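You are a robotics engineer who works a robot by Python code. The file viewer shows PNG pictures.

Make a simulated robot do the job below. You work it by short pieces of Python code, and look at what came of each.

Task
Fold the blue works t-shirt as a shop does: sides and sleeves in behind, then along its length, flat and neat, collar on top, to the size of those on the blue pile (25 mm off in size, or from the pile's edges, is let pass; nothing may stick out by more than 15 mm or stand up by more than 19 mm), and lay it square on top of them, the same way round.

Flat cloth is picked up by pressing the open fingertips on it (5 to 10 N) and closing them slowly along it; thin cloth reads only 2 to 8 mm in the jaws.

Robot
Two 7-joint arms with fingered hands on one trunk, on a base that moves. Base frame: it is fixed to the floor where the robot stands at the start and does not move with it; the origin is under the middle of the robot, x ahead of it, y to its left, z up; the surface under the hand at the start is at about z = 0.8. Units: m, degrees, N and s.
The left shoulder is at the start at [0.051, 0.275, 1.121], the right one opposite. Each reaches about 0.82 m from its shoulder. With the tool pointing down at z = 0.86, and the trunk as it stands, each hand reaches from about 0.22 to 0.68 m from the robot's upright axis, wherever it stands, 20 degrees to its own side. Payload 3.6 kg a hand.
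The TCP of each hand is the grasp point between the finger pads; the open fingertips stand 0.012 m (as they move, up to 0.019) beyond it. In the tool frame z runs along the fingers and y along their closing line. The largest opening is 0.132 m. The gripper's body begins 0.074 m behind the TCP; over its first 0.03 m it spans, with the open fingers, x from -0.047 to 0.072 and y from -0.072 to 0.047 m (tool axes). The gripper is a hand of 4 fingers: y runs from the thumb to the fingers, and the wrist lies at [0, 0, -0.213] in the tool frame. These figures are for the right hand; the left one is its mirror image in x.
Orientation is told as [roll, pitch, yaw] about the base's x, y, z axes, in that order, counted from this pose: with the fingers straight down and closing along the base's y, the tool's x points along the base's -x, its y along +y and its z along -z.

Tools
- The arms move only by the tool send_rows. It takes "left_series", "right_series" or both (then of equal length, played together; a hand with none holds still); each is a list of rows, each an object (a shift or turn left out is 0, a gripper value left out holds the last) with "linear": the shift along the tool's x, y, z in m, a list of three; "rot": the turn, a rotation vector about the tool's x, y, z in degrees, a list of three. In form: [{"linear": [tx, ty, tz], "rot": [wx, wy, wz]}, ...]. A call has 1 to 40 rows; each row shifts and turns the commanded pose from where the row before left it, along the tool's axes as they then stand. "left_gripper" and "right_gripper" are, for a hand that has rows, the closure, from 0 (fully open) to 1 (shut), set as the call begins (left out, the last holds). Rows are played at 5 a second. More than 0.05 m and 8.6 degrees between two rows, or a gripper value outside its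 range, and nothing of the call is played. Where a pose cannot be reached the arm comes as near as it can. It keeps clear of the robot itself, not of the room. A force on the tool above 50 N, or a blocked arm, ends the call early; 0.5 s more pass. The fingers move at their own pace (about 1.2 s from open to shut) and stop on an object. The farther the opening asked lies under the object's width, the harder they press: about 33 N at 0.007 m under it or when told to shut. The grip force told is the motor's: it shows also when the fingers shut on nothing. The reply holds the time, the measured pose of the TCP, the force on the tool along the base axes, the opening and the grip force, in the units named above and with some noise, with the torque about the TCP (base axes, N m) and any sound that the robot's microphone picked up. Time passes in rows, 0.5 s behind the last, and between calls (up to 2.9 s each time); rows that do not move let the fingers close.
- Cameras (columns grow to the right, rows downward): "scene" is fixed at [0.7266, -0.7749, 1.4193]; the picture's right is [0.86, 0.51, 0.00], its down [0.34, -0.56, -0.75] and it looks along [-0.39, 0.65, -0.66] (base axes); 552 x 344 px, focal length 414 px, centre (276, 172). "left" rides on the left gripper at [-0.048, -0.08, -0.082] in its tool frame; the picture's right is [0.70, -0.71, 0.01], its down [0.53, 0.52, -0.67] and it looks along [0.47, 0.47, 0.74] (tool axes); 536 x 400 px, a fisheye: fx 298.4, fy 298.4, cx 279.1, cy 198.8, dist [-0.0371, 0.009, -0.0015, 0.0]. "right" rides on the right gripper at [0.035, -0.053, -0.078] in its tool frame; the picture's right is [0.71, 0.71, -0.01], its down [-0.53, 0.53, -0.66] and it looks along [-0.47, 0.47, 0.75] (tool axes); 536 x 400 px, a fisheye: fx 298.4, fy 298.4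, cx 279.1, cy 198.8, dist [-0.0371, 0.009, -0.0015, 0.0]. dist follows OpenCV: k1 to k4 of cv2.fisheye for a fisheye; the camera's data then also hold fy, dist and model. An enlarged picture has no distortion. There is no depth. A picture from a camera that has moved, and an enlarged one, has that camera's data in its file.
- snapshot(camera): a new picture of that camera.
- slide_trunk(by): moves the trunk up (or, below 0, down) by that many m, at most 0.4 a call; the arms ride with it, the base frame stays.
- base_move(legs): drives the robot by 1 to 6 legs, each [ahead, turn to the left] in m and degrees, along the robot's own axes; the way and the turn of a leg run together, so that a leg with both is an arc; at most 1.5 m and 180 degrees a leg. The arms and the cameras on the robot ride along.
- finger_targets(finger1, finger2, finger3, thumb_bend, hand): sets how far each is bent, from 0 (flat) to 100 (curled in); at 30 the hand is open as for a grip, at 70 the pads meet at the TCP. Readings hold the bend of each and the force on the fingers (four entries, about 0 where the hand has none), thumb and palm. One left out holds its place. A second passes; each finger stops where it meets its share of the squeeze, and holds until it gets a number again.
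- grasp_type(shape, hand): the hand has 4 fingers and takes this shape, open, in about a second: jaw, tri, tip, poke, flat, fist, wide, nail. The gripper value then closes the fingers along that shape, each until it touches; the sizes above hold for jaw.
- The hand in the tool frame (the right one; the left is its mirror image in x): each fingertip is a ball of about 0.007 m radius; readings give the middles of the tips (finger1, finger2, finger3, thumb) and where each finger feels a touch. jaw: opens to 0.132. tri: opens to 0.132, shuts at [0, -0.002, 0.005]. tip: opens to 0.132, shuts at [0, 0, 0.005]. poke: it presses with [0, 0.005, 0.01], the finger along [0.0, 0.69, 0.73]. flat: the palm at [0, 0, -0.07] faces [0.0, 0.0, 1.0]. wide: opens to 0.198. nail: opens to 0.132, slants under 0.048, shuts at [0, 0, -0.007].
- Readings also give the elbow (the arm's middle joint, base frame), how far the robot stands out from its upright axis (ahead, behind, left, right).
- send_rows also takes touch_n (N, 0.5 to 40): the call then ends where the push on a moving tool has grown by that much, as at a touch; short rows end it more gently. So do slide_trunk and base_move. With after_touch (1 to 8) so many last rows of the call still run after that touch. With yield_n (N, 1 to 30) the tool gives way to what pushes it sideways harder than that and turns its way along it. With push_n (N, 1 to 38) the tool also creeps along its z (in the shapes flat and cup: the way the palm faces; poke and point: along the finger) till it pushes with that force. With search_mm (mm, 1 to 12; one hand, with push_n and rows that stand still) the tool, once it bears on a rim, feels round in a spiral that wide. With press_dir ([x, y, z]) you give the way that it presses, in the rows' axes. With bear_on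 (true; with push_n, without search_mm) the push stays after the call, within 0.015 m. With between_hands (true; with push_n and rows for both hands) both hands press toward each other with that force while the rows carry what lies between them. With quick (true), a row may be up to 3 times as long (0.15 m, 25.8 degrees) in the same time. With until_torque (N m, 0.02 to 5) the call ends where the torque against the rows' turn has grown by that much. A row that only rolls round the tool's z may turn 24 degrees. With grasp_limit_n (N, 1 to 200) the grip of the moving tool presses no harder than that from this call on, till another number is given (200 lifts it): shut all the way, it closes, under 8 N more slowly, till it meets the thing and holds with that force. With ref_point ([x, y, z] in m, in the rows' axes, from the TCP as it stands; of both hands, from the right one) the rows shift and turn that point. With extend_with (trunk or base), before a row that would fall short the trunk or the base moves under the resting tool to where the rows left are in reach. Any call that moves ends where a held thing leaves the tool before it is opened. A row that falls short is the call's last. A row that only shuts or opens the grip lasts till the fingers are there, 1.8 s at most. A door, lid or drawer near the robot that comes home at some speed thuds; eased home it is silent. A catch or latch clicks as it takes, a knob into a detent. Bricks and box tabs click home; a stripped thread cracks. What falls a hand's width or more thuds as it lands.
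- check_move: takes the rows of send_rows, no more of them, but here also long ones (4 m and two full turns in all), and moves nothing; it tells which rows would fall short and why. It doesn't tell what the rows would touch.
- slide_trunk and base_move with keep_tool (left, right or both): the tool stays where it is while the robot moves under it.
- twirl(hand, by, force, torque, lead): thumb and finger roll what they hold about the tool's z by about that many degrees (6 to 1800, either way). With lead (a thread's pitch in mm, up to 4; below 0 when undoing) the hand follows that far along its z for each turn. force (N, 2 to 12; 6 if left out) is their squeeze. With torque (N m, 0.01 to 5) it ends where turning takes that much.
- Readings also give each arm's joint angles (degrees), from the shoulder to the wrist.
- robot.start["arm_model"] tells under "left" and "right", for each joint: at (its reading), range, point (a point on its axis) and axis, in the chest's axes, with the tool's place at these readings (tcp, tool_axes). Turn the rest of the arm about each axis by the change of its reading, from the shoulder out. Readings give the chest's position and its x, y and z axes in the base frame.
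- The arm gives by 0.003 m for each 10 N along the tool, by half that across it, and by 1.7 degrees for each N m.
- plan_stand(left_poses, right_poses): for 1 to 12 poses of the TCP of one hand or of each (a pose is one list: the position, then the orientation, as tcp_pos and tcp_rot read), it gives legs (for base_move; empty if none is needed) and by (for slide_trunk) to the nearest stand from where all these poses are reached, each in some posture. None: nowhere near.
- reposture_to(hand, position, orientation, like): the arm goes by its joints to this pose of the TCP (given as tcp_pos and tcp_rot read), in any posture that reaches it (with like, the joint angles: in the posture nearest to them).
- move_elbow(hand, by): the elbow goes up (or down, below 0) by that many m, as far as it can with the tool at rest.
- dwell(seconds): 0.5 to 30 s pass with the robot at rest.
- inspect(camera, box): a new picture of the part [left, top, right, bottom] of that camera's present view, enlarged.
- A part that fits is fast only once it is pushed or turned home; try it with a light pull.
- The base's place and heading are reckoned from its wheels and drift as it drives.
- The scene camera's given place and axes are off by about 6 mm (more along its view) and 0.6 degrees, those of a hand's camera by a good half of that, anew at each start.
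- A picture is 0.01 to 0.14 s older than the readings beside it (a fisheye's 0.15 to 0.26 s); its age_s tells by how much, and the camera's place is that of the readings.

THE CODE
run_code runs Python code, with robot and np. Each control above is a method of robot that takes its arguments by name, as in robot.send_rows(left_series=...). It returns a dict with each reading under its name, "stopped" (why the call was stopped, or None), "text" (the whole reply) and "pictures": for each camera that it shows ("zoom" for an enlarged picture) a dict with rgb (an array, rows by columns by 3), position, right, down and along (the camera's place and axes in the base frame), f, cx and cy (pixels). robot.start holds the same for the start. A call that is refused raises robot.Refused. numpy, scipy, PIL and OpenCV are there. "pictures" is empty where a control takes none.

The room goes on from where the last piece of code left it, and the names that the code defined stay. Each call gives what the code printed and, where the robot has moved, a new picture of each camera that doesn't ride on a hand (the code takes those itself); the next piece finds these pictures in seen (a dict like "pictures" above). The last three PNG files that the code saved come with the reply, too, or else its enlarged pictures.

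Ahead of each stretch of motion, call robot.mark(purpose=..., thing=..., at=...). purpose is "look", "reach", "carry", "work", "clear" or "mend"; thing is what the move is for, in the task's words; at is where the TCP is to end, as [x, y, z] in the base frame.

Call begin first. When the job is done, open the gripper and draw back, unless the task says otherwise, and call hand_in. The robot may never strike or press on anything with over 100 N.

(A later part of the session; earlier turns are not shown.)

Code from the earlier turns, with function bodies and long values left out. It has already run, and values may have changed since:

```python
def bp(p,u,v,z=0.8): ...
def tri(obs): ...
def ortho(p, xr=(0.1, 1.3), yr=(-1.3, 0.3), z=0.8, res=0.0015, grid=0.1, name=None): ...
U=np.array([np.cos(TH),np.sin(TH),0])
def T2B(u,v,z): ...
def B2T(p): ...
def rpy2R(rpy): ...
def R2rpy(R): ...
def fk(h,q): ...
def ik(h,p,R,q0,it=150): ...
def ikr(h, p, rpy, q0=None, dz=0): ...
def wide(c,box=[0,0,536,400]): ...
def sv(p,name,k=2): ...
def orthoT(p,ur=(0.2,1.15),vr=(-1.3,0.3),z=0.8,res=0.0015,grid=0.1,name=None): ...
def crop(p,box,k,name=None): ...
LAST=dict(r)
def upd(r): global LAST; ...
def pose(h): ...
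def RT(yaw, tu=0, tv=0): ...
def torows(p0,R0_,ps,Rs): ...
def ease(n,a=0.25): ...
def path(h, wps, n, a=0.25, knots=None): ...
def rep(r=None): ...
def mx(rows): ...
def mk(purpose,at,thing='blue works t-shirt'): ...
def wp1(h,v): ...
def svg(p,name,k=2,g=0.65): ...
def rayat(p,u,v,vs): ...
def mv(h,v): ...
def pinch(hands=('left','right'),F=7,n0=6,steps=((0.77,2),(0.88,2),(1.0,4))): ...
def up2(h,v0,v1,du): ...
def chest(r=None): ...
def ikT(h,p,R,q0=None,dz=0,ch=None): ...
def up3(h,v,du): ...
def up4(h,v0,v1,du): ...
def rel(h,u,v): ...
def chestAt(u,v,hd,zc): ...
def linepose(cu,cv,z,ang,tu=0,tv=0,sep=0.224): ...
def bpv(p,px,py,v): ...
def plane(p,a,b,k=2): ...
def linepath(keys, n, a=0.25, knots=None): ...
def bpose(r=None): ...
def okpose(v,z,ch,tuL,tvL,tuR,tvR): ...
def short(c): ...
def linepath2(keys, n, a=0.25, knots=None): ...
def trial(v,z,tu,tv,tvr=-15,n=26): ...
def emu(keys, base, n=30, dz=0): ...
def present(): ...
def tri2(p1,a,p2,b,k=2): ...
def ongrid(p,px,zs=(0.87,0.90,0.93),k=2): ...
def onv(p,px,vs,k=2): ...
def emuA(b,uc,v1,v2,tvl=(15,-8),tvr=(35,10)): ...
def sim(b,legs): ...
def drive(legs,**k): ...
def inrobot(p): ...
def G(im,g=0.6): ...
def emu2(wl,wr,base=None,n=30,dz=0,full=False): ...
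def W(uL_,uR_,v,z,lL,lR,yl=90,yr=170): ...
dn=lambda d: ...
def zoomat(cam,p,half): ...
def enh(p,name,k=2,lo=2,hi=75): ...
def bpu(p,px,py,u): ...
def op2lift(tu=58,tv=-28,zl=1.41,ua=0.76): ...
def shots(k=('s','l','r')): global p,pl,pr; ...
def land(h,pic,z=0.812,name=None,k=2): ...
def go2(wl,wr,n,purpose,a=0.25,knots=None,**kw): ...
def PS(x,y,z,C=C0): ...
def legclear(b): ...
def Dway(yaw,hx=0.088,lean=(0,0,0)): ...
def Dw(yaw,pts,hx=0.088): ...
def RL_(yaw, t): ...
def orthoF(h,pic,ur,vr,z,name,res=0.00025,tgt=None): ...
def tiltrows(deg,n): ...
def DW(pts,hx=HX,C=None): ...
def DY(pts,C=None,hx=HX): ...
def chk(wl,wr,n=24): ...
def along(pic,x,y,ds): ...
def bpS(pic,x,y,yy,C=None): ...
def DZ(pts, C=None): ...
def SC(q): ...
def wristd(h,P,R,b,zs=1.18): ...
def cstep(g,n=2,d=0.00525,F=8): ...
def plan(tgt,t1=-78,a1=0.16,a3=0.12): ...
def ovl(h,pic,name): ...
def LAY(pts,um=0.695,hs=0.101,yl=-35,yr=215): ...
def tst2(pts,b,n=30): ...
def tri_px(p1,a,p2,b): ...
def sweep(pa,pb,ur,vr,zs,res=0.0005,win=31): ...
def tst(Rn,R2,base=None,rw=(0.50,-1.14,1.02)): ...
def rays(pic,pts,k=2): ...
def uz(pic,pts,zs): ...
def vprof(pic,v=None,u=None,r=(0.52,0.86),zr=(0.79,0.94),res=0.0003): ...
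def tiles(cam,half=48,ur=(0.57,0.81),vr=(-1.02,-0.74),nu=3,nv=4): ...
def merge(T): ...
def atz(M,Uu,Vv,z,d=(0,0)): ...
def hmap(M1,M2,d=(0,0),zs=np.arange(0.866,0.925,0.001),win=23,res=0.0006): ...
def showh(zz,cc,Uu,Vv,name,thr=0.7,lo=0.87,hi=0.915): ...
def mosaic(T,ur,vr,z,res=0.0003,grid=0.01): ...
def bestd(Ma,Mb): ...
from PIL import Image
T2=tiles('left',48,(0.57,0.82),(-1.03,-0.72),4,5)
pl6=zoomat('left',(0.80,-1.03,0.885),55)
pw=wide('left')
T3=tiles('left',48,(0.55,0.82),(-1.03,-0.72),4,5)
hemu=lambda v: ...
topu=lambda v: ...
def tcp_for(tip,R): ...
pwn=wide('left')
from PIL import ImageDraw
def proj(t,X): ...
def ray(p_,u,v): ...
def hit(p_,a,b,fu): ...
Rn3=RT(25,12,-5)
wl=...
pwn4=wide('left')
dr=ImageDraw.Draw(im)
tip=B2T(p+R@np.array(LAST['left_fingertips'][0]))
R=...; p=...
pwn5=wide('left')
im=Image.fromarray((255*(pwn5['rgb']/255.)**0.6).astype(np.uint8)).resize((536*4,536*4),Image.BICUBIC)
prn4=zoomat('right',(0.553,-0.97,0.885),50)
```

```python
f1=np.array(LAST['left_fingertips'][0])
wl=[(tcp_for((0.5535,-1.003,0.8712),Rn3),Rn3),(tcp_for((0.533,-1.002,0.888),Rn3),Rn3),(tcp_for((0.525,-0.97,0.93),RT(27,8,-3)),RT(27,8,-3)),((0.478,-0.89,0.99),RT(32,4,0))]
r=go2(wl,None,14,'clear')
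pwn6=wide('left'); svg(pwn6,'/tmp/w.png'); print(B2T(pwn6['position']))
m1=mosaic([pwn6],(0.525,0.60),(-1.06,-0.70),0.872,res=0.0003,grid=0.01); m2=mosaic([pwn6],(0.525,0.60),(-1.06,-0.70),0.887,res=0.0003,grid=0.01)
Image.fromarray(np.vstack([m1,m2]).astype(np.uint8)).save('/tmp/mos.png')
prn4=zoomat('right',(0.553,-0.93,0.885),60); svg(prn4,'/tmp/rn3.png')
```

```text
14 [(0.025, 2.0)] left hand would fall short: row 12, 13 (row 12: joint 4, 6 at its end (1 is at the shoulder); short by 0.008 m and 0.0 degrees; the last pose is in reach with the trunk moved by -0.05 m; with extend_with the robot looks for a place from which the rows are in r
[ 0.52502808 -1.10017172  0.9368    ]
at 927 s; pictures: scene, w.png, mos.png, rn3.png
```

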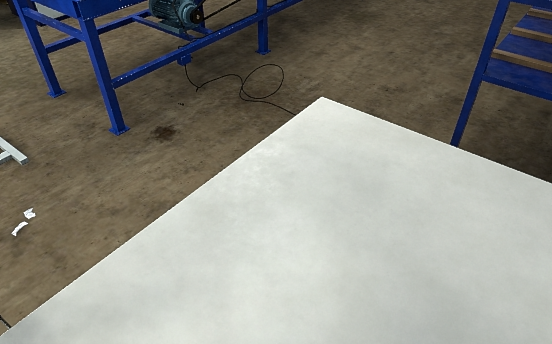

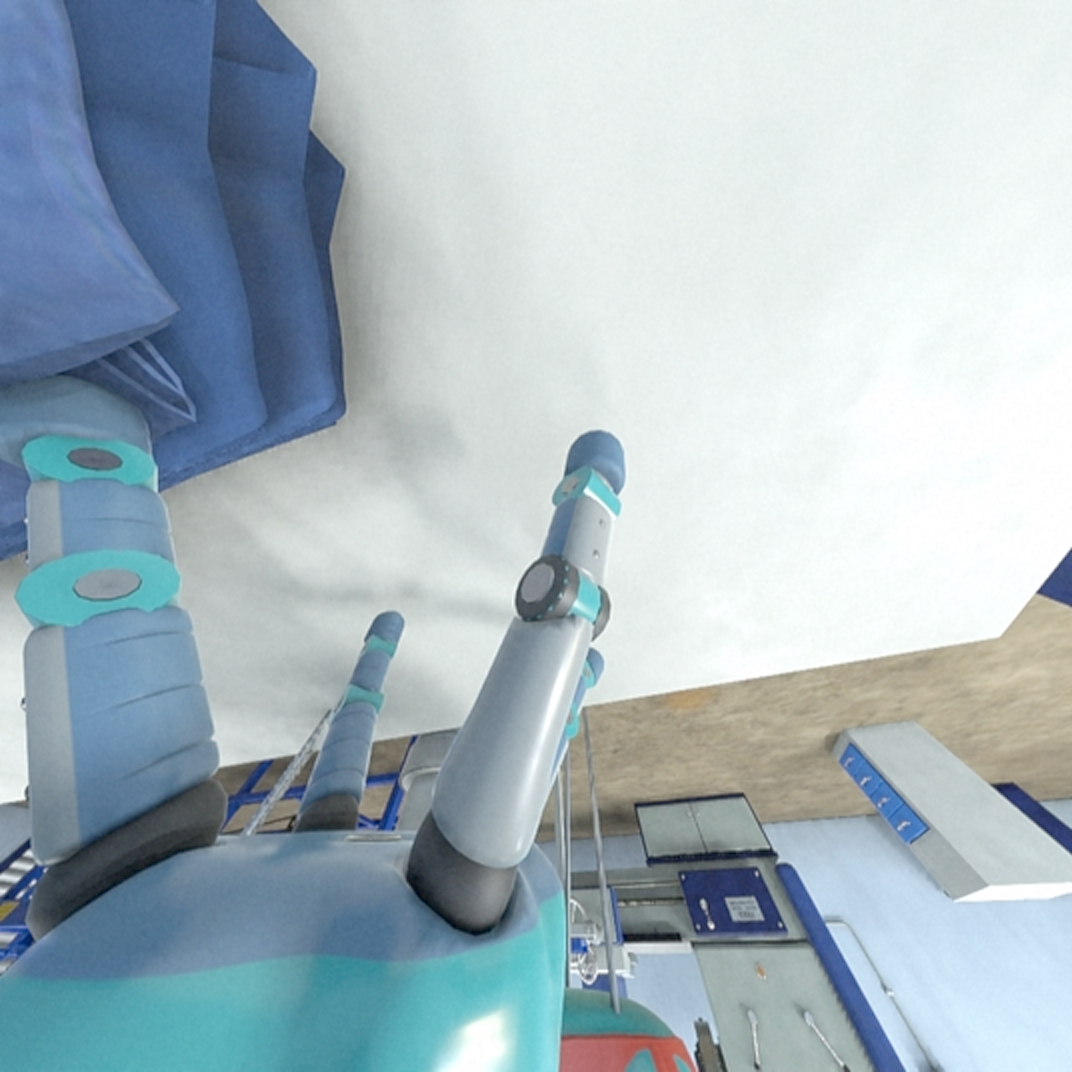

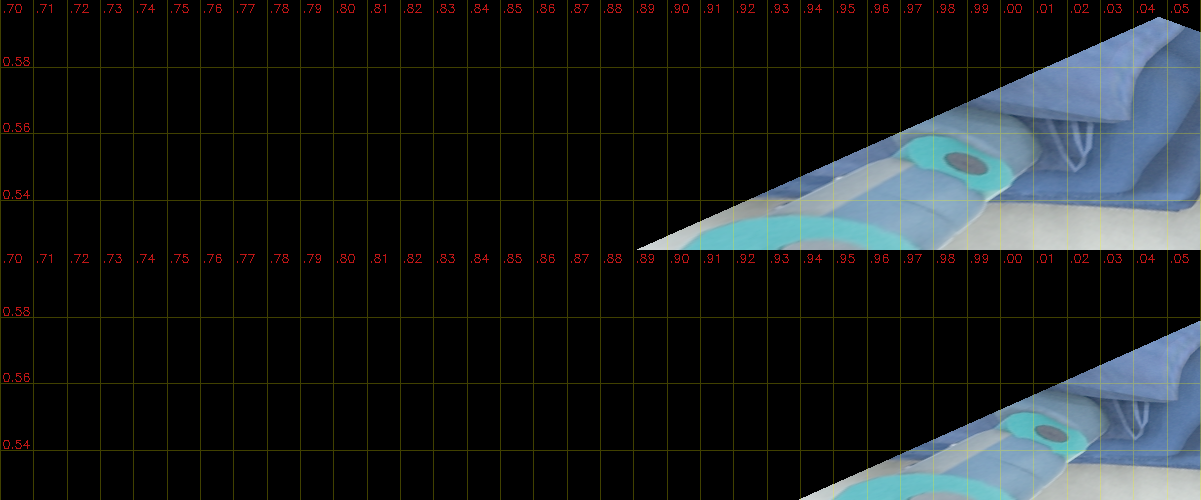

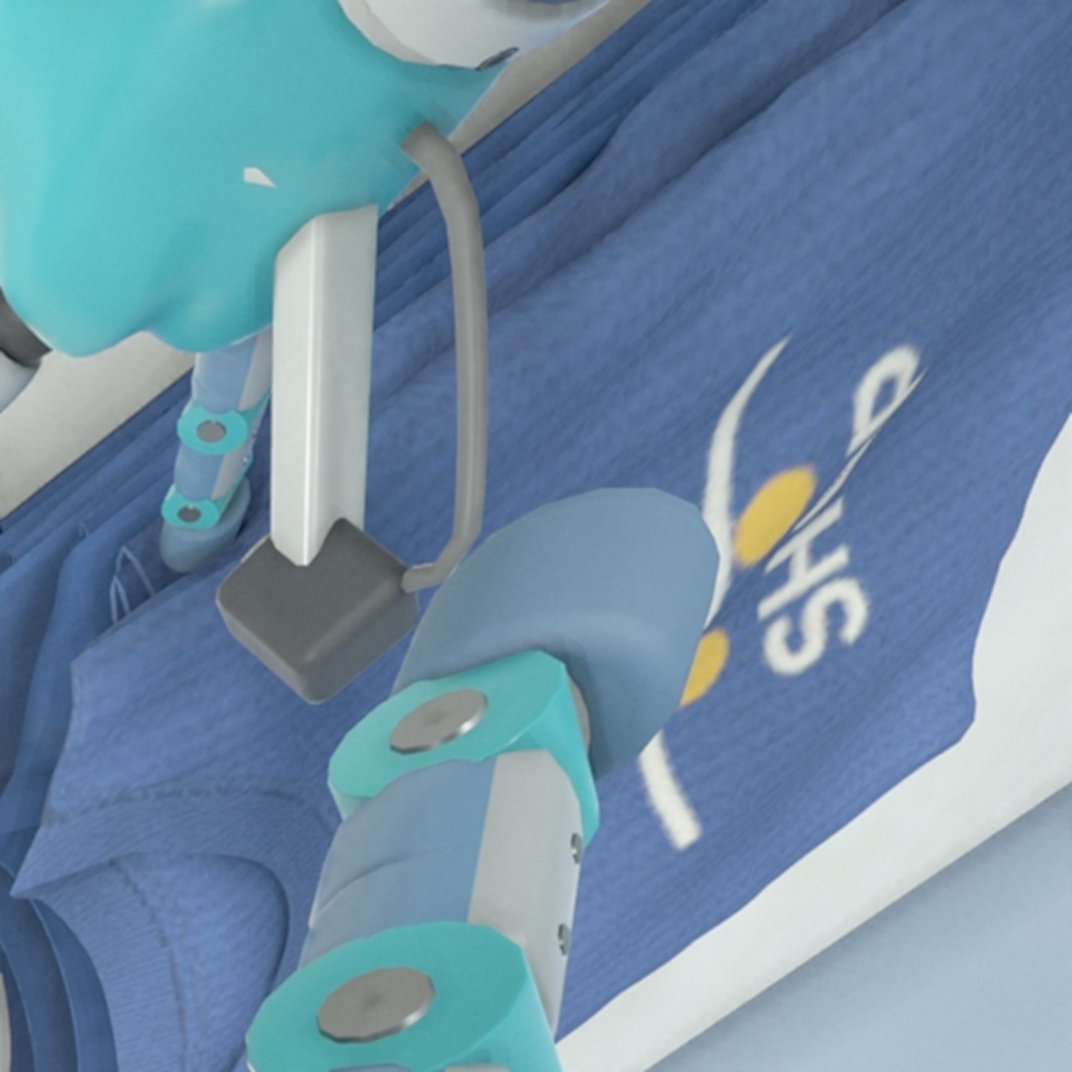

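```python
wl=[(tcp_for((0.5535,-1.003,0.8712),Rn3),Rn3),(tcp_for((0.533,-1.002,0.888),Rn3),Rn3),((0.447,-1.005,0.915),RT(35,6,-3)),((0.468,-0.905,0.985),RT(65,0,0))]
r=go2(wl,None,14,'clear')
pwn6=wide('left'); svg(pwn6,'/tmp/w.png'); print(B2T(pwn6['position']))
m1=mosaic([pwn6],(0.525,0.60),(-1.06,-0.70),0.872,res=0.0003,grid=0.01); m2=mosaic([pwn6],(0.525,0.60),(-1.06,-0.70),0.887,res=0.0003,grid=0.01)
Image.fromarray(np.vstack([m1,m2]).astype(np.uint8)).save('/tmp/mos.png')
prn4=zoomat('right',(0.553,-0.93,0.885),60); svg(prn4,'/tmp/rn3.png')
```

```text
14 [(0.023, 5.2)] OK
t 930.5 stopped None
left [ 0.4687 -0.9027  0.9841] rot [0.6, 0.8, 57.7] F [ 0.1  0.4 -0.1] open 0.1311 grip 0.0 q [ 76.  56. -60. 144. -84.  94. 120.]
right [ 0.4964 -1.2157  1.0297] rot [8.3, 16.5, -85.1] F [-0.2 -0.   0.3] open 0.0296 grip 0.0 q [  87.   33.  -61.   76.  -77.   90. -171.]
[ 0.5672342  -0.89889476  1.0653    ]
at 930 s; pictures: scene, w.png, mos.png, rn3.png
```

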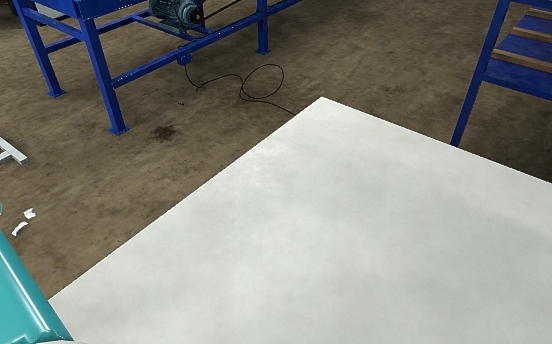

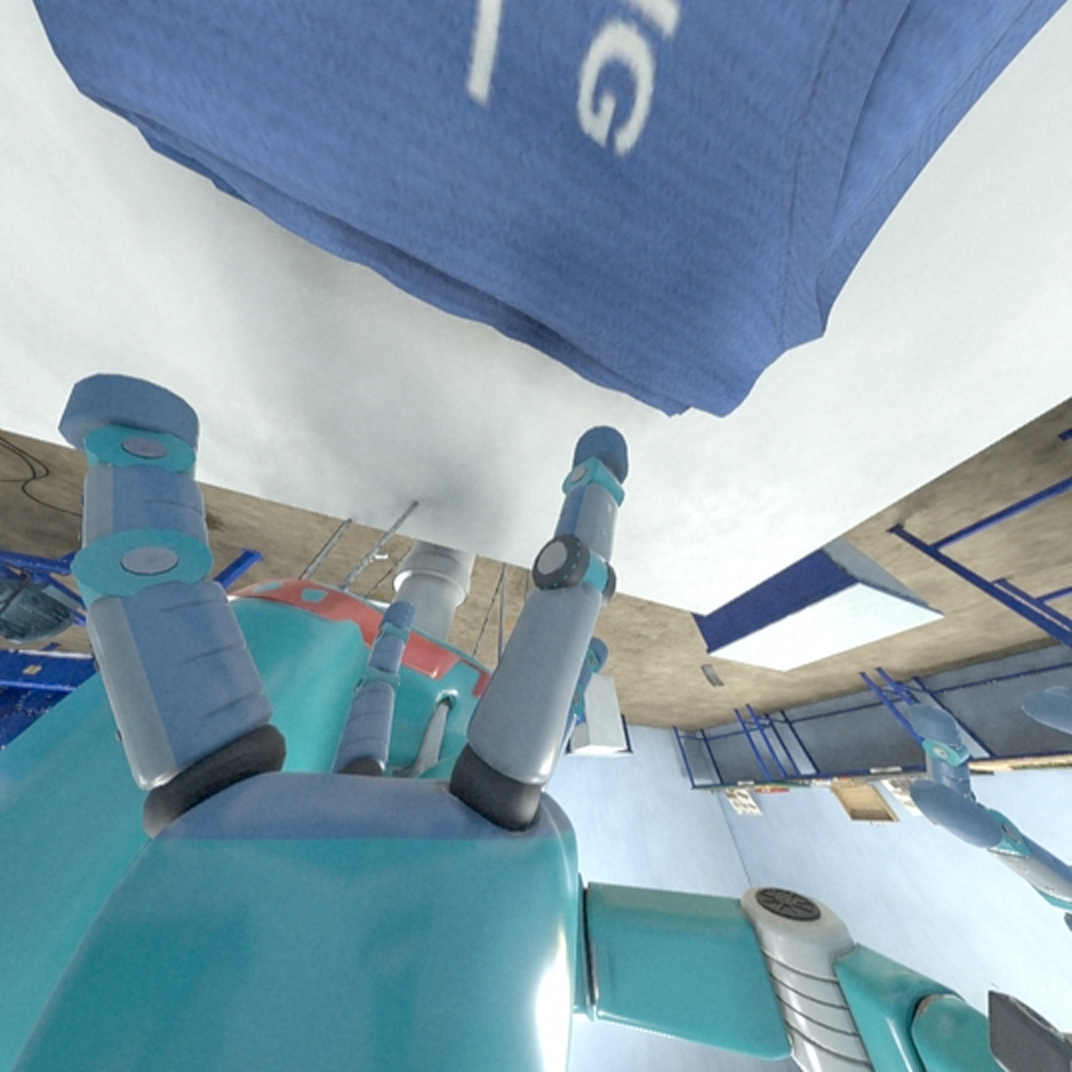

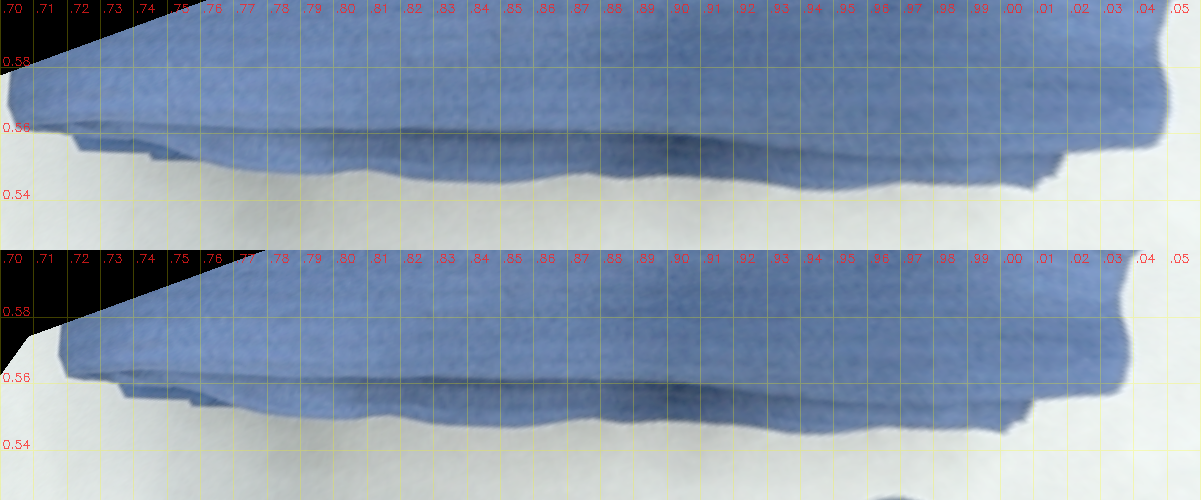

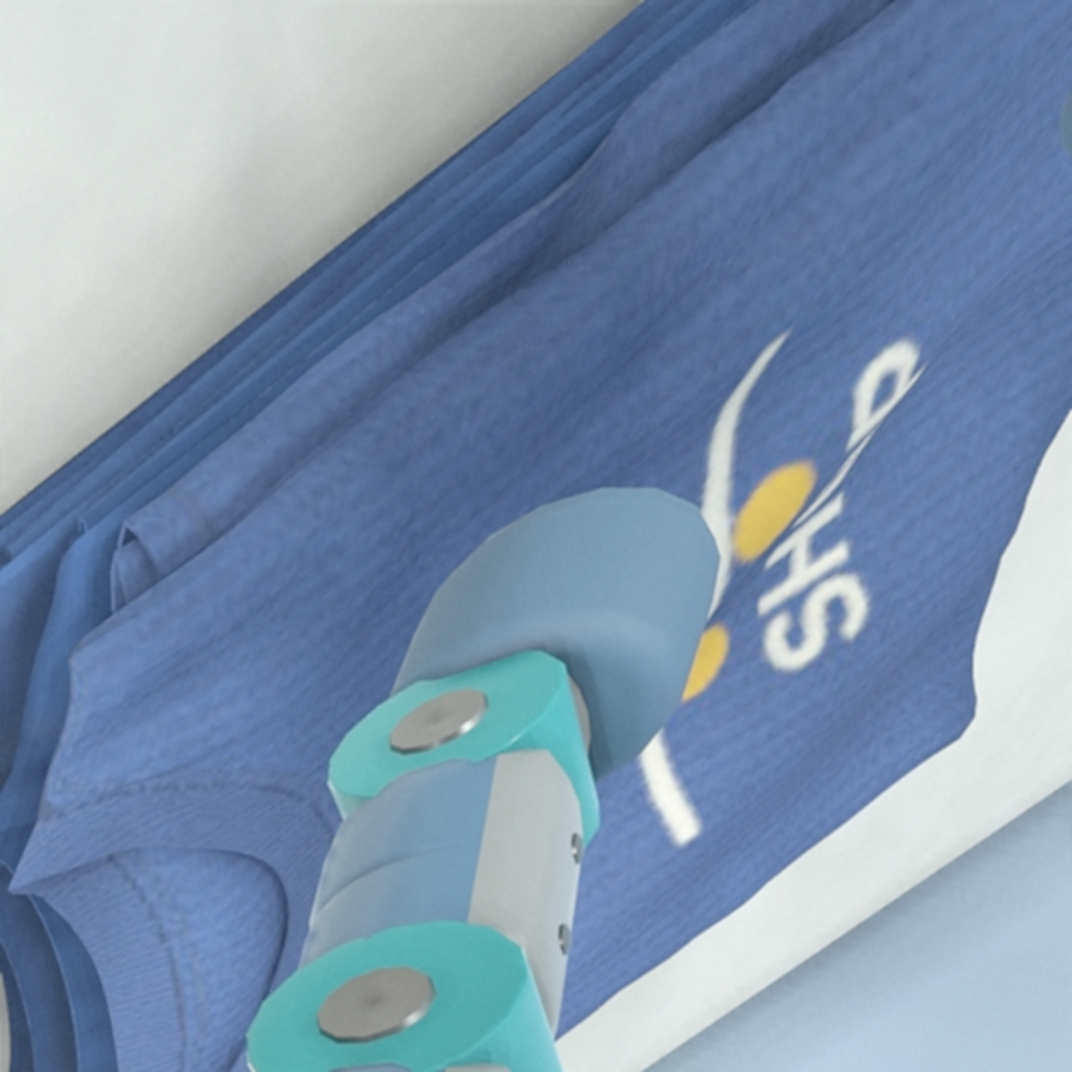

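```python
f1=np.array(LAST['left_fingertips'][0]); print(f1)
for yaw,tu,tv in ((35,7,-4),(42,7,-3),(48,7,-2)):
    R_=RT(yaw,tu,tv); t_=tcp_for((0.5575,-0.853,0.866),R_)
    wl=[(tcp_for((0.535,-0.853,0.905),R_),R_),(tcp_for((0.5465,-0.853,0.873),R_),R_),(tcp_for((0.5465,-0.853,0.864),R_),R_),(t_,R_)]
    print(yaw,chk(wl,None,16)[:120],[np.round(B2T(T2B(*t_)+R_@np.array(q)),3).tolist() for q in LAST['left_fingertips']],'cam',np.round(B2T(T2B(*t_)+R_@np.array([-0.048,-0.08,-0.082])),3))
```

```text
[-0.0957 -0.0001 -0.0099]
35 left hand would fall short: row 4, 5, 7 (row 4: joint 4, 6 at its end (1 is at the shoulder); short by 0.012 m and 4.0 d [[0.558, -0.853, 0.866], [0.44, -0.849, 0.837], [0.4, -0.962, 0.853], [0.521, -0.969, 0.852]] cam [ 0.554 -0.941  0.944]
42 OK [[0.558, -0.853, 0.866], [0.44, -0.864, 0.838], [0.415, -0.98, 0.854], [0.536, -0.972, 0.852]] cam [ 0.566 -0.941  0.944]
48 OK [[0.558, -0.853, 0.866], [0.442, -0.876, 0.838], [0.429, -0.995, 0.854], [0.548, -0.974, 0.852]] cam [ 0.575 -0.94   0.943]
at 930 s; pictures: scene
```

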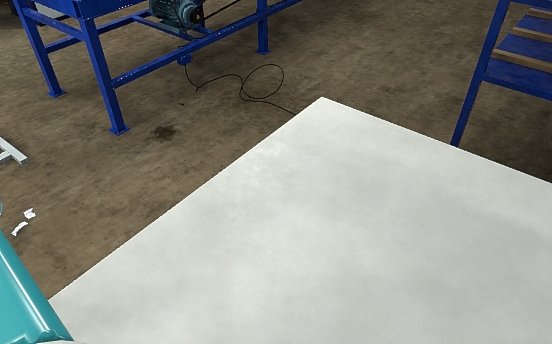

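```python
Rn4=RT(30,4,-3)
wl=[((0.466,-0.905,0.925),RT(46,1,-1)),(tcp_for((0.541,-0.854,0.890),Rn4),Rn4),(tcp_for((0.5465,-0.854,0.872),Rn4),Rn4)]
t_=tcp_for((0.5585,-0.854,0.865),Rn4)
c_=chk(wl+[(tcp_for((0.5465,-0.854,0.864),Rn4),Rn4),(t_,Rn4)],None,18); print(c_[:200])
print([np.round(B2T(T2B(*t_)+Rn4@np.array(q)),3).tolist() for q in LAST['left_fingertips']],'cam',np.round(B2T(T2B(*t_)+Rn4@np.array([-0.048,-0.08,-0.082])),3))
if c_.startswith('OK'):
    r=go2(wl,None,10,'mend')
    p,R=pose('left'); tip=B2T(p+R@np.array(LAST['left_fingertips'][0])); print(np.round(tip,4))
    if abs(tip[2]-0.872)<0.003 and abs(tip[0]-0.5465)<0.003:
        r=go2([(tcp_for((0.5465,-0.854,0.861),Rn4),Rn4)],None,7,'mend',touch_n=1.2)
        p,R=pose('left'); tip=B2T(p+R@np.array(LAST['left_fingertips'][0])); print(np.round(tip,4),LAST['left_bend'])
        if LAST['stopped'] and tip[2]<0.871:
            t0=B2T(p); robot.mark(purpose='mend',thing='blue works t-shirt',at=[float(x) for x in T2B(*(t0+np.array([0.012,0,0])))])
            dl=R.T@(U*0.012/6)
            rows=[{'linear':[0,0,0],'rot':[0,0,0]}]*2+[{'linear':[float(x) for x in dl],'rot':[0,0,0]}]*6
            r=robot.send_rows(left_series=rows,push_n=3.0); upd(r); rep()
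            p,R=pose('left'); print(np.round(B2T(p+R@np.array(LAST['left_fingertips'][0])),4),LAST['left_bend'])
    pwn5=wide('left')
    im=Image.fromarray((255*(pwn5['rgb']/255.)**0.6).astype(np.uint8)).resize((536*4,536*4),Image.BICUBIC); im.crop((0,400,1100,1100)).save('/tmp/c.png')
    prn3=zoomat('right',(0.553,-0.86,0.885),40); svg(prn3,'/tmp/rn3.png')
```

```text
left hand would fall short: row 11 (row 11: joint 4, 6 at its end (1 is at the shoulder); short by 0.011 m and 4.0 degrees; another posture of the arm reaches the last pose; with extend_with the robot
[[0.559, -0.854, 0.865], [0.441, -0.84, 0.842], [0.392, -0.949, 0.857], [0.512, -0.966, 0.85]] cam [ 0.551 -0.944  0.941]
at 930 s; pictures: scene
```

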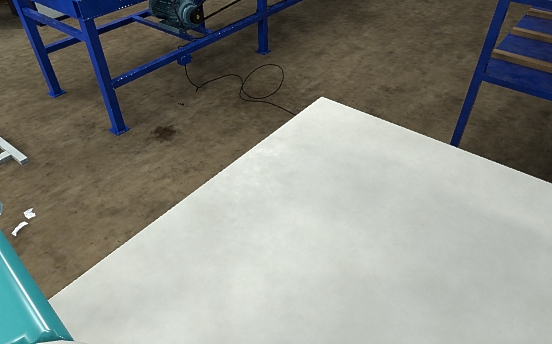

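```python
for yaw,tu,tv in ((32,3,0),(32,1,0),(33,0,2),(30,2,3)):
    Rq=RT(yaw,tu,tv)
    wl=[((0.468,-0.912,0.925),RT(48,0,0)),(tcp_for((0.543,-0.854,0.890),Rq),Rq),(tcp_for((0.5465,-0.854,0.872),Rq),Rq)]
    t_=tcp_for((0.5585,-0.854,0.865),Rq)
    print((yaw,tu,tv),chk(wl+[(tcp_for((0.5465,-0.854,0.864),Rq),Rq),(t_,Rq)],None,18)[:110])
    print('   ',[np.round(B2T(T2B(*t_)+Rq@np.array(q)),3).tolist() for q in LAST['left_fingertips']],'cam',np.round(B2T(T2B(*t_)+Rq@np.array([-0.048,-0.08,-0.082])),3))
```

```text
(32, 3, 0) OK
    [[0.558, -0.854, 0.865], [0.44, -0.843, 0.845], [0.396, -0.955, 0.855], [0.516, -0.967, 0.846]] cam [ 0.556 -0.948  0.936]
(32, 1, 0) OK
    [[0.558, -0.854, 0.865], [0.439, -0.843, 0.849], [0.396, -0.955, 0.861], [0.515, -0.967, 0.847]] cam [ 0.559 -0.948  0.936]
(33, 0, 2) OK
    [[0.559, -0.854, 0.865], [0.439, -0.845, 0.851], [0.397, -0.957, 0.86], [0.517, -0.967, 0.844]] cam [ 0.562 -0.95   0.933]
(30, 2, 3) OK
    [[0.558, -0.854, 0.865], [0.44, -0.838, 0.847], [0.392, -0.949, 0.853], [0.512, -0.964, 0.84]] cam [ 0.554 -0.951  0.931]
at 930 s; pictures: scene
```

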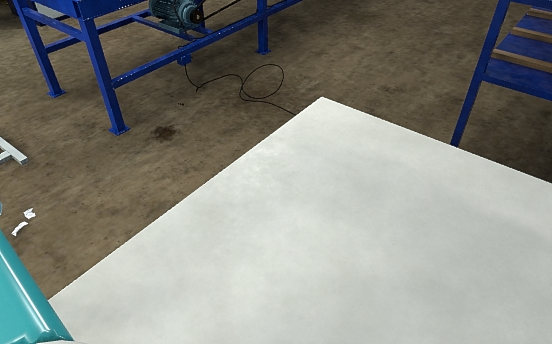

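```python
Rn4=RT(32,3,0)
wl=[((0.468,-0.912,0.925),RT(48,0,0)),(tcp_for((0.543,-0.854,0.890),Rn4),Rn4),(tcp_for((0.5465,-0.854,0.872),Rn4),Rn4)]
r=go2(wl,None,10,'mend')
p,R=pose('left'); tip=B2T(p+R@np.array(LAST['left_fingertips'][0])); print(np.round(tip,4))
if abs(tip[2]-0.872)<0.003 and abs(tip[0]-0.5465)<0.003:
    r=go2([(tcp_for((0.5465,-0.854,0.861),Rn4),Rn4)],None,7,'mend',touch_n=1.2)
    p,R=pose('left'); tip=B2T(p+R@np.array(LAST['left_fingertips'][0])); print(np.round(tip,4),LAST['left_bend'])
    if LAST['stopped'] and tip[2]<0.871:
        t0=B2T(p); robot.mark(purpose='mend',thing='blue works t-shirt',at=[float(x) for x in T2B(*(t0+np.array([0.012,0,0])))])
        dl=R.T@(U*0.012/6)
        rows=[{'linear':[0,0,0],'rot':[0,0,0]}]*2+[{'linear':[float(x) for x in dl],'rot':[0,0,0]}]*6
        r=robot.send_rows(left_series=rows,push_n=3.0); upd(r); rep()
        p,R=pose('left'); print(np.round(B2T(p+R@np.array(LAST['left_fingertips'][0])),4),LAST['left_bend'])
pwn5=wide('left')
im=Image.fromarray((255*(pwn5['rgb']/255.)**0.6).astype(np.uint8)).resize((536*4,536*4),Image.BICUBIC); im.crop((0,400,1100,1100)).save('/tmp/c.png')
prn3=zoomat('right',(0.553,-0.86,0.885),40); svg(prn3,'/tmp/rn3.png')
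```

```text
10 [(0.017, 5.5)] OK
t 933.0 stopped None
left [ 0.4672 -0.9041  0.856 ] rot [-1.5, -3.0, 24.9] F [ 0.5  0.1 -0.5] open 0.1311 grip 0.0 q [  64.   49.  -78.  140. -114.   92.   88.]
right [ 0.4968 -1.2156  1.0294] rot [8.3, 16.5, -85.1] F [-0.2  0.1  0. ] open 0.0296 grip 0.1 q [  87.   33.  -61.   76.  -77.   90. -171.]
[ 0.5479 -0.8539  0.8711]
7 [(0.002, 0.1)] OK
t 934.6 stopped stopped in row 6 (left hand): the force on the tool changed by as much as was asked; the commanded pose now lies on the row's line, as far along as the tool got
left [ 0.4665 -0.9044  0.8509] rot [-1.6, -3.0, 25.0] F [-0.3 -0.2  0.8] open 0.1311 grip 0.1 q [  63.   48.  -79.  140. -115.   92.   88.]
right [ 0.4967 -1.2156  1.0294] rot [8.3, 16.5, -85.1] F [-0.1 -0.   0.1] open 0.0296 grip 0.1 q [  87.   33.  -61.   76.  -77.   90. -171.]
[ 0.5479 -0.8532  0.8665] [5.0, 30.0, 6.0, 30.0]
t 936.6 stopped None
left [ 0.479  -0.9039  0.8507] rot [-1.5, -3.3, 25.1] F [-1.6 -0.1  3.1] open 0.1311 grip 0.0 q [  63.   50.  -79.  139. -115.   91.   85.]
right [ 0.4966 -1.2155  1.0295] rot [8.3, 16.5, -85.1] F [-0.2 -0.   0.1] open 0.0296 grip 0.0 q [  87.   33.  -61.   76.  -77.   90. -171.]
[ 0.5601 -0.853   0.8657] [5.0, 30.0, 6.0, 30.0]
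at 937 s; pictures: scene, c.png, rn3.png
```

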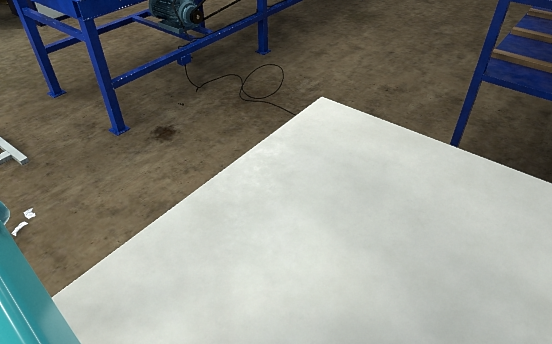

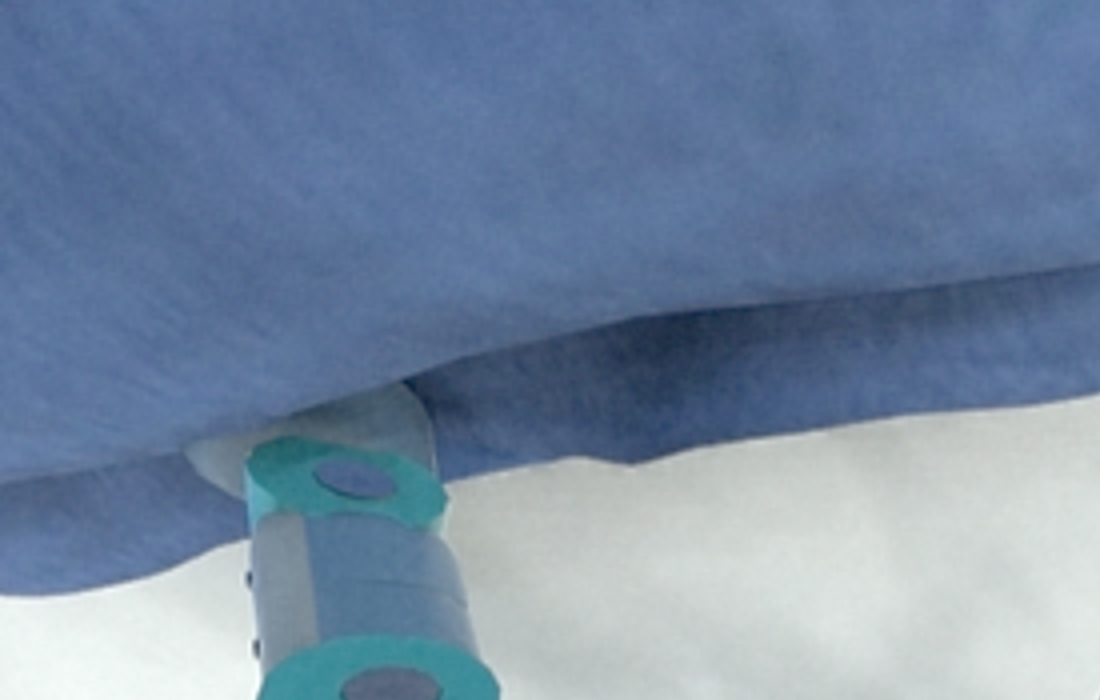

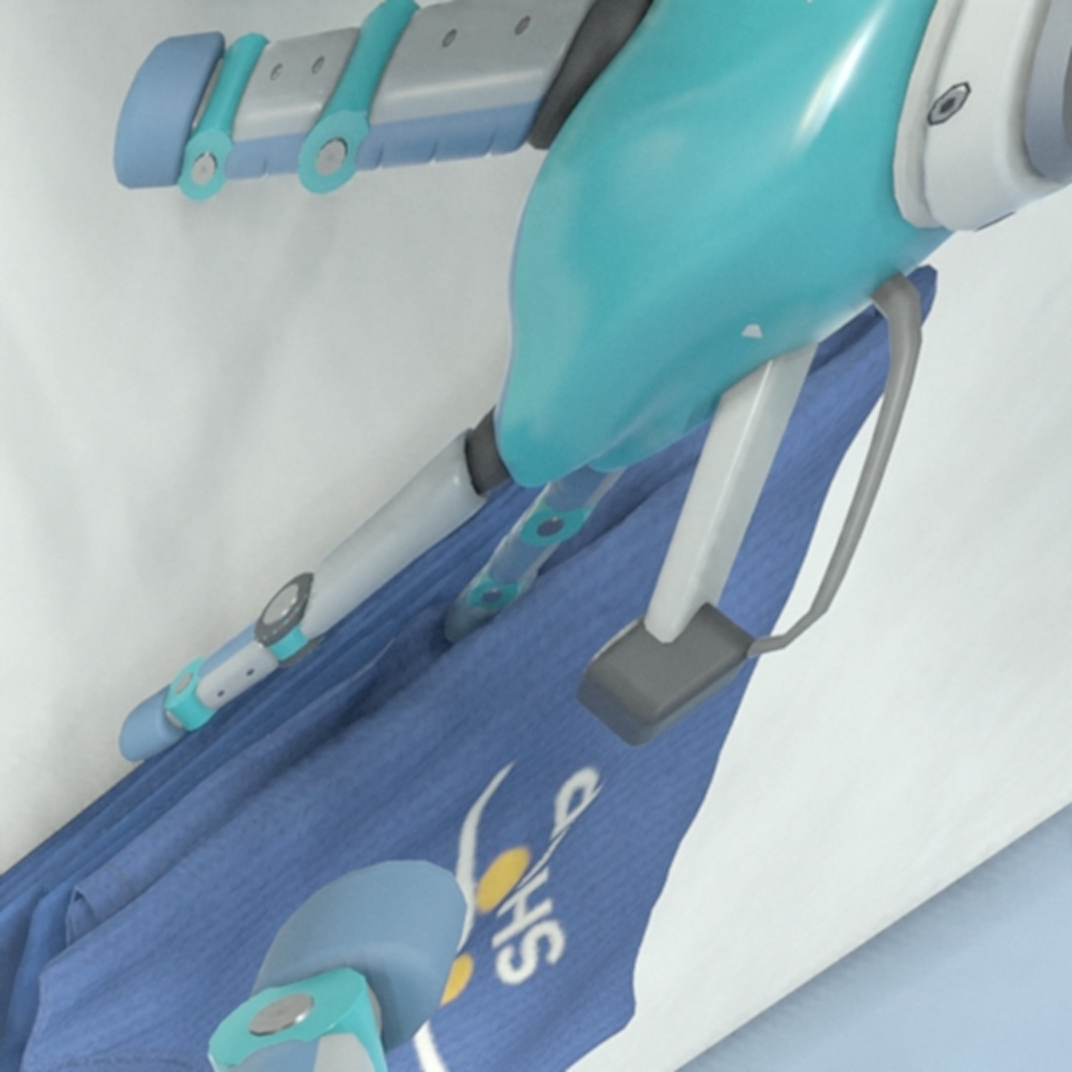

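```python
f1=np.array(LAST['left_fingertips'][0])
wl=[(tcp_for((0.5595,-0.853,0.870),Rn4),Rn4),(tcp_for((0.543,-0.854,0.884),Rn4),Rn4),((0.464,-0.912,0.925),RT(50,0,0)),((0.466,-0.915,1.0),RT(72,0,0))]
wr=[((0.485,-1.225,1.05),RT(276,5,18))]
c_=chk(wl,wr,14); print(c_[:200])
if c_.startswith('OK'):
    r=go2(wl,wr,14,'clear',right_gripper=0.0)
    pwn6=wide('left'); svg(pwn6,'/tmp/w.png'); print(B2T(pwn6['position']))
    m1=mosaic([pwn6],(0.525,0.60),(-1.06,-0.70),0.872,res=0.0003,grid=0.01); m2=mosaic([pwn6],(0.525,0.60),(-1.06,-0.70),0.887,res=0.0003,grid=0.01)
    Image.fromarray(np.vstack([m1,m2]).astype(np.uint8)).save('/tmp/mos.png')
    prn4=robot.inspect(camera='right',box=[340,0,536,200])['pictures']['zoom']; svg(prn4,'/tmp/rn3.png')
```

```text
OK
14 [(0.016, 4.9), (0.002, 0.4)] OK
t 940.0 stopped None
left [ 0.4671 -0.9129  0.999 ] rot [0.4, 0.8, 64.7] F [-0.4  0.6  0.3] open 0.1311 grip 0.0 q [ 77.  54. -56. 142. -82.  97. 127.]
right [ 0.4855 -1.2254  1.0492] rot [7.3, 17.5, -89.5] F [-0.1 -0.   0.3] open 0.1319 grip 0.1 q [  88.   36.  -60.   78.  -75.   92. -167.]
[ 0.56427975 -0.8970505   1.081     ]
at 940 s; pictures: scene, w.png, mos.png, rn3.png
```

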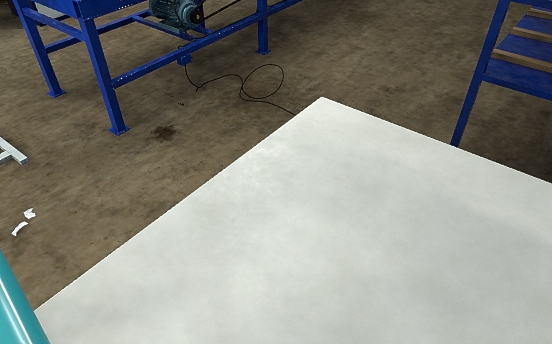

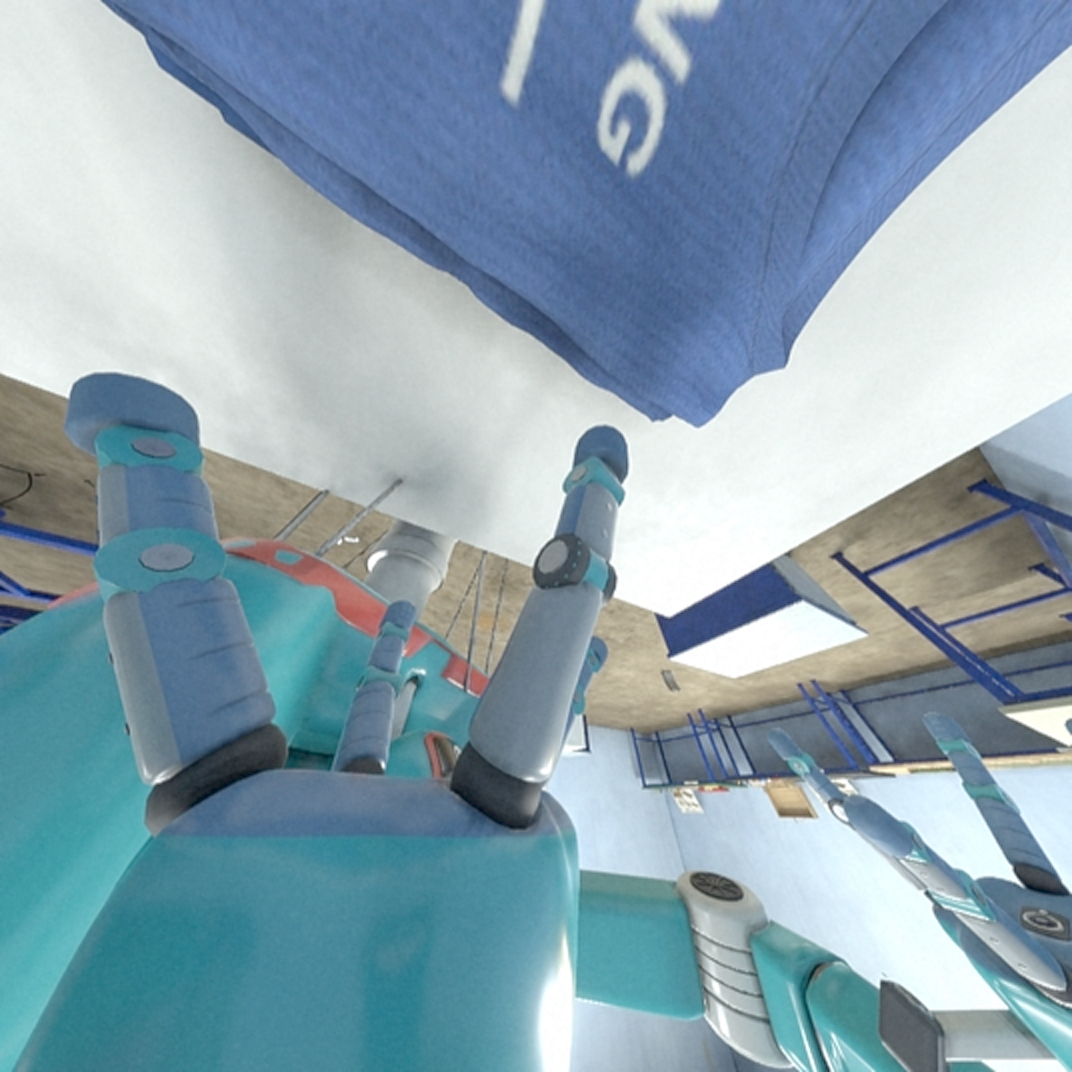

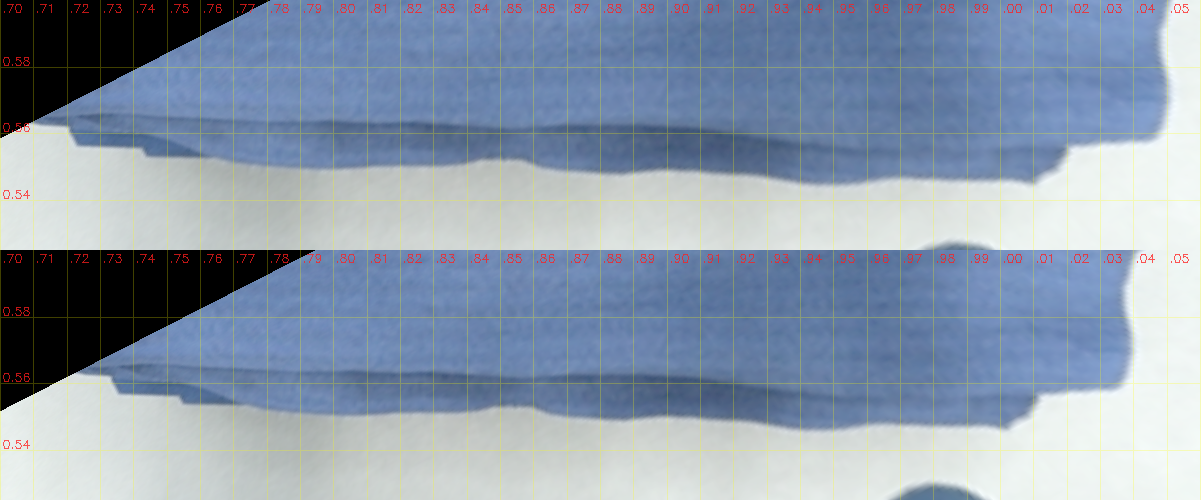

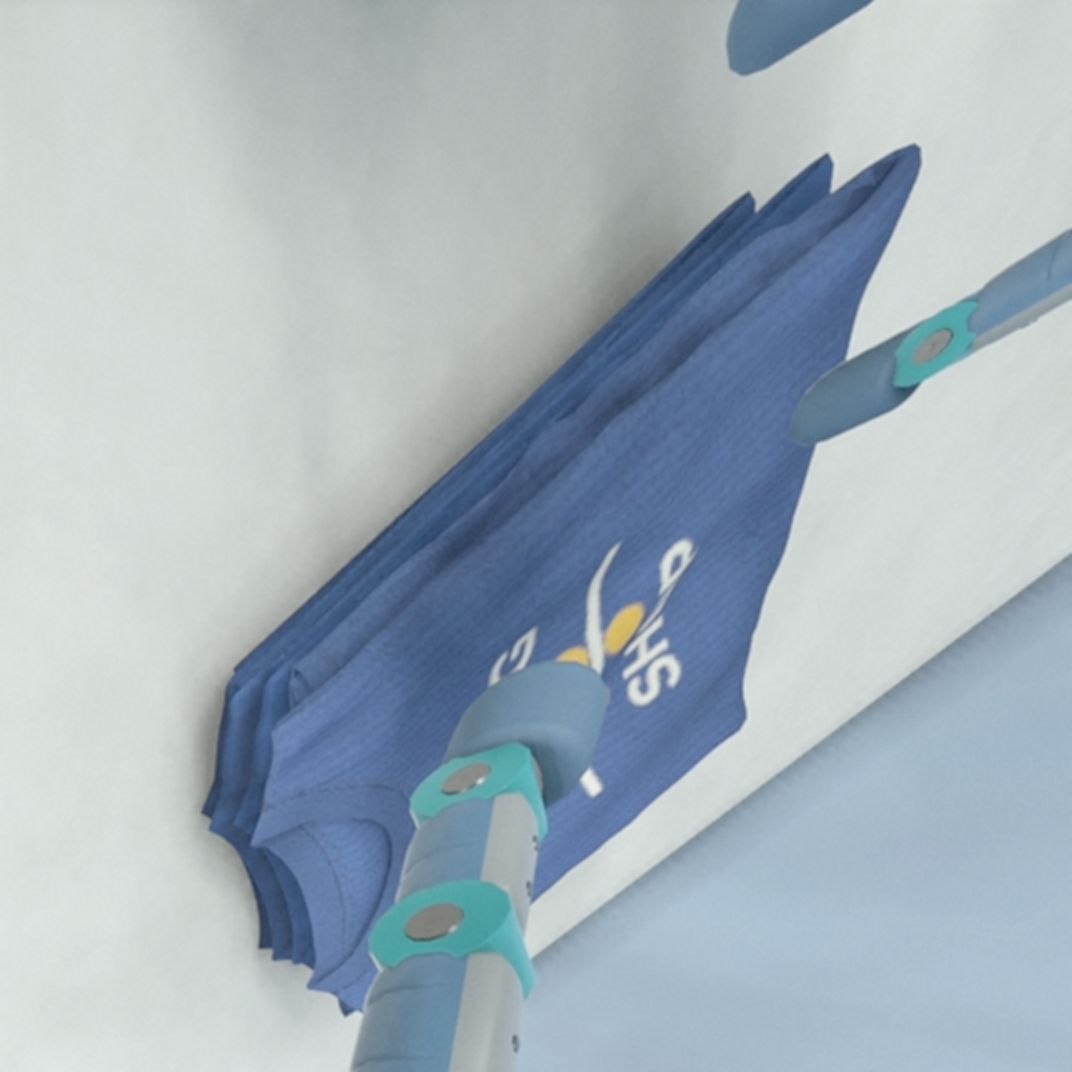

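```python
print('far shoulder corner',tri2(pl6,(790,595),pw,(1005,292)))
print('seam ridge',tri2(pl6,(455,885),pw,(890,350)), tri2(pl6,(247,698),pw,(884,322)))
print('far collar tip',tri2(pl6,(465,1020),pw,(848,386)))
try:
    M1=merge(T2); M2=merge(T3+[pw])
    out=hmap(M1,M2); print(len(out))
    zz,cc,Uu,Vv=out
    showh(zz,cc,Uu,Vv,'/tmp/h.png',thr=0.6)
    ok=(cc>0.7)&(Uu>0.565)&(Uu<0.82)&(Vv>-1.035)
    print(ok.mean(),np.percentile(zz[ok],[5,50,95,99]))
except Exception as e:
    import traceback; traceback.print_exc()
```

```text
far shoulder corner (array([ 0.822, -1.041,  0.892]), np.float64(0.0))
seam ridge (array([ 0.777, -1.049,  0.881]), np.float64(0.002)) (array([ 0.771, -1.023,  0.88 ]), np.float64(0.001))
far collar tip (array([ 0.764, -1.071,  0.867]), np.float64(0.002))
4
[0.869 0.881 0.885 0.89  0.896 0.919] 0.1
0.04435987273972051 [0.87  0.886 0.898 0.912]
at 940 s; pictures: h.png
```

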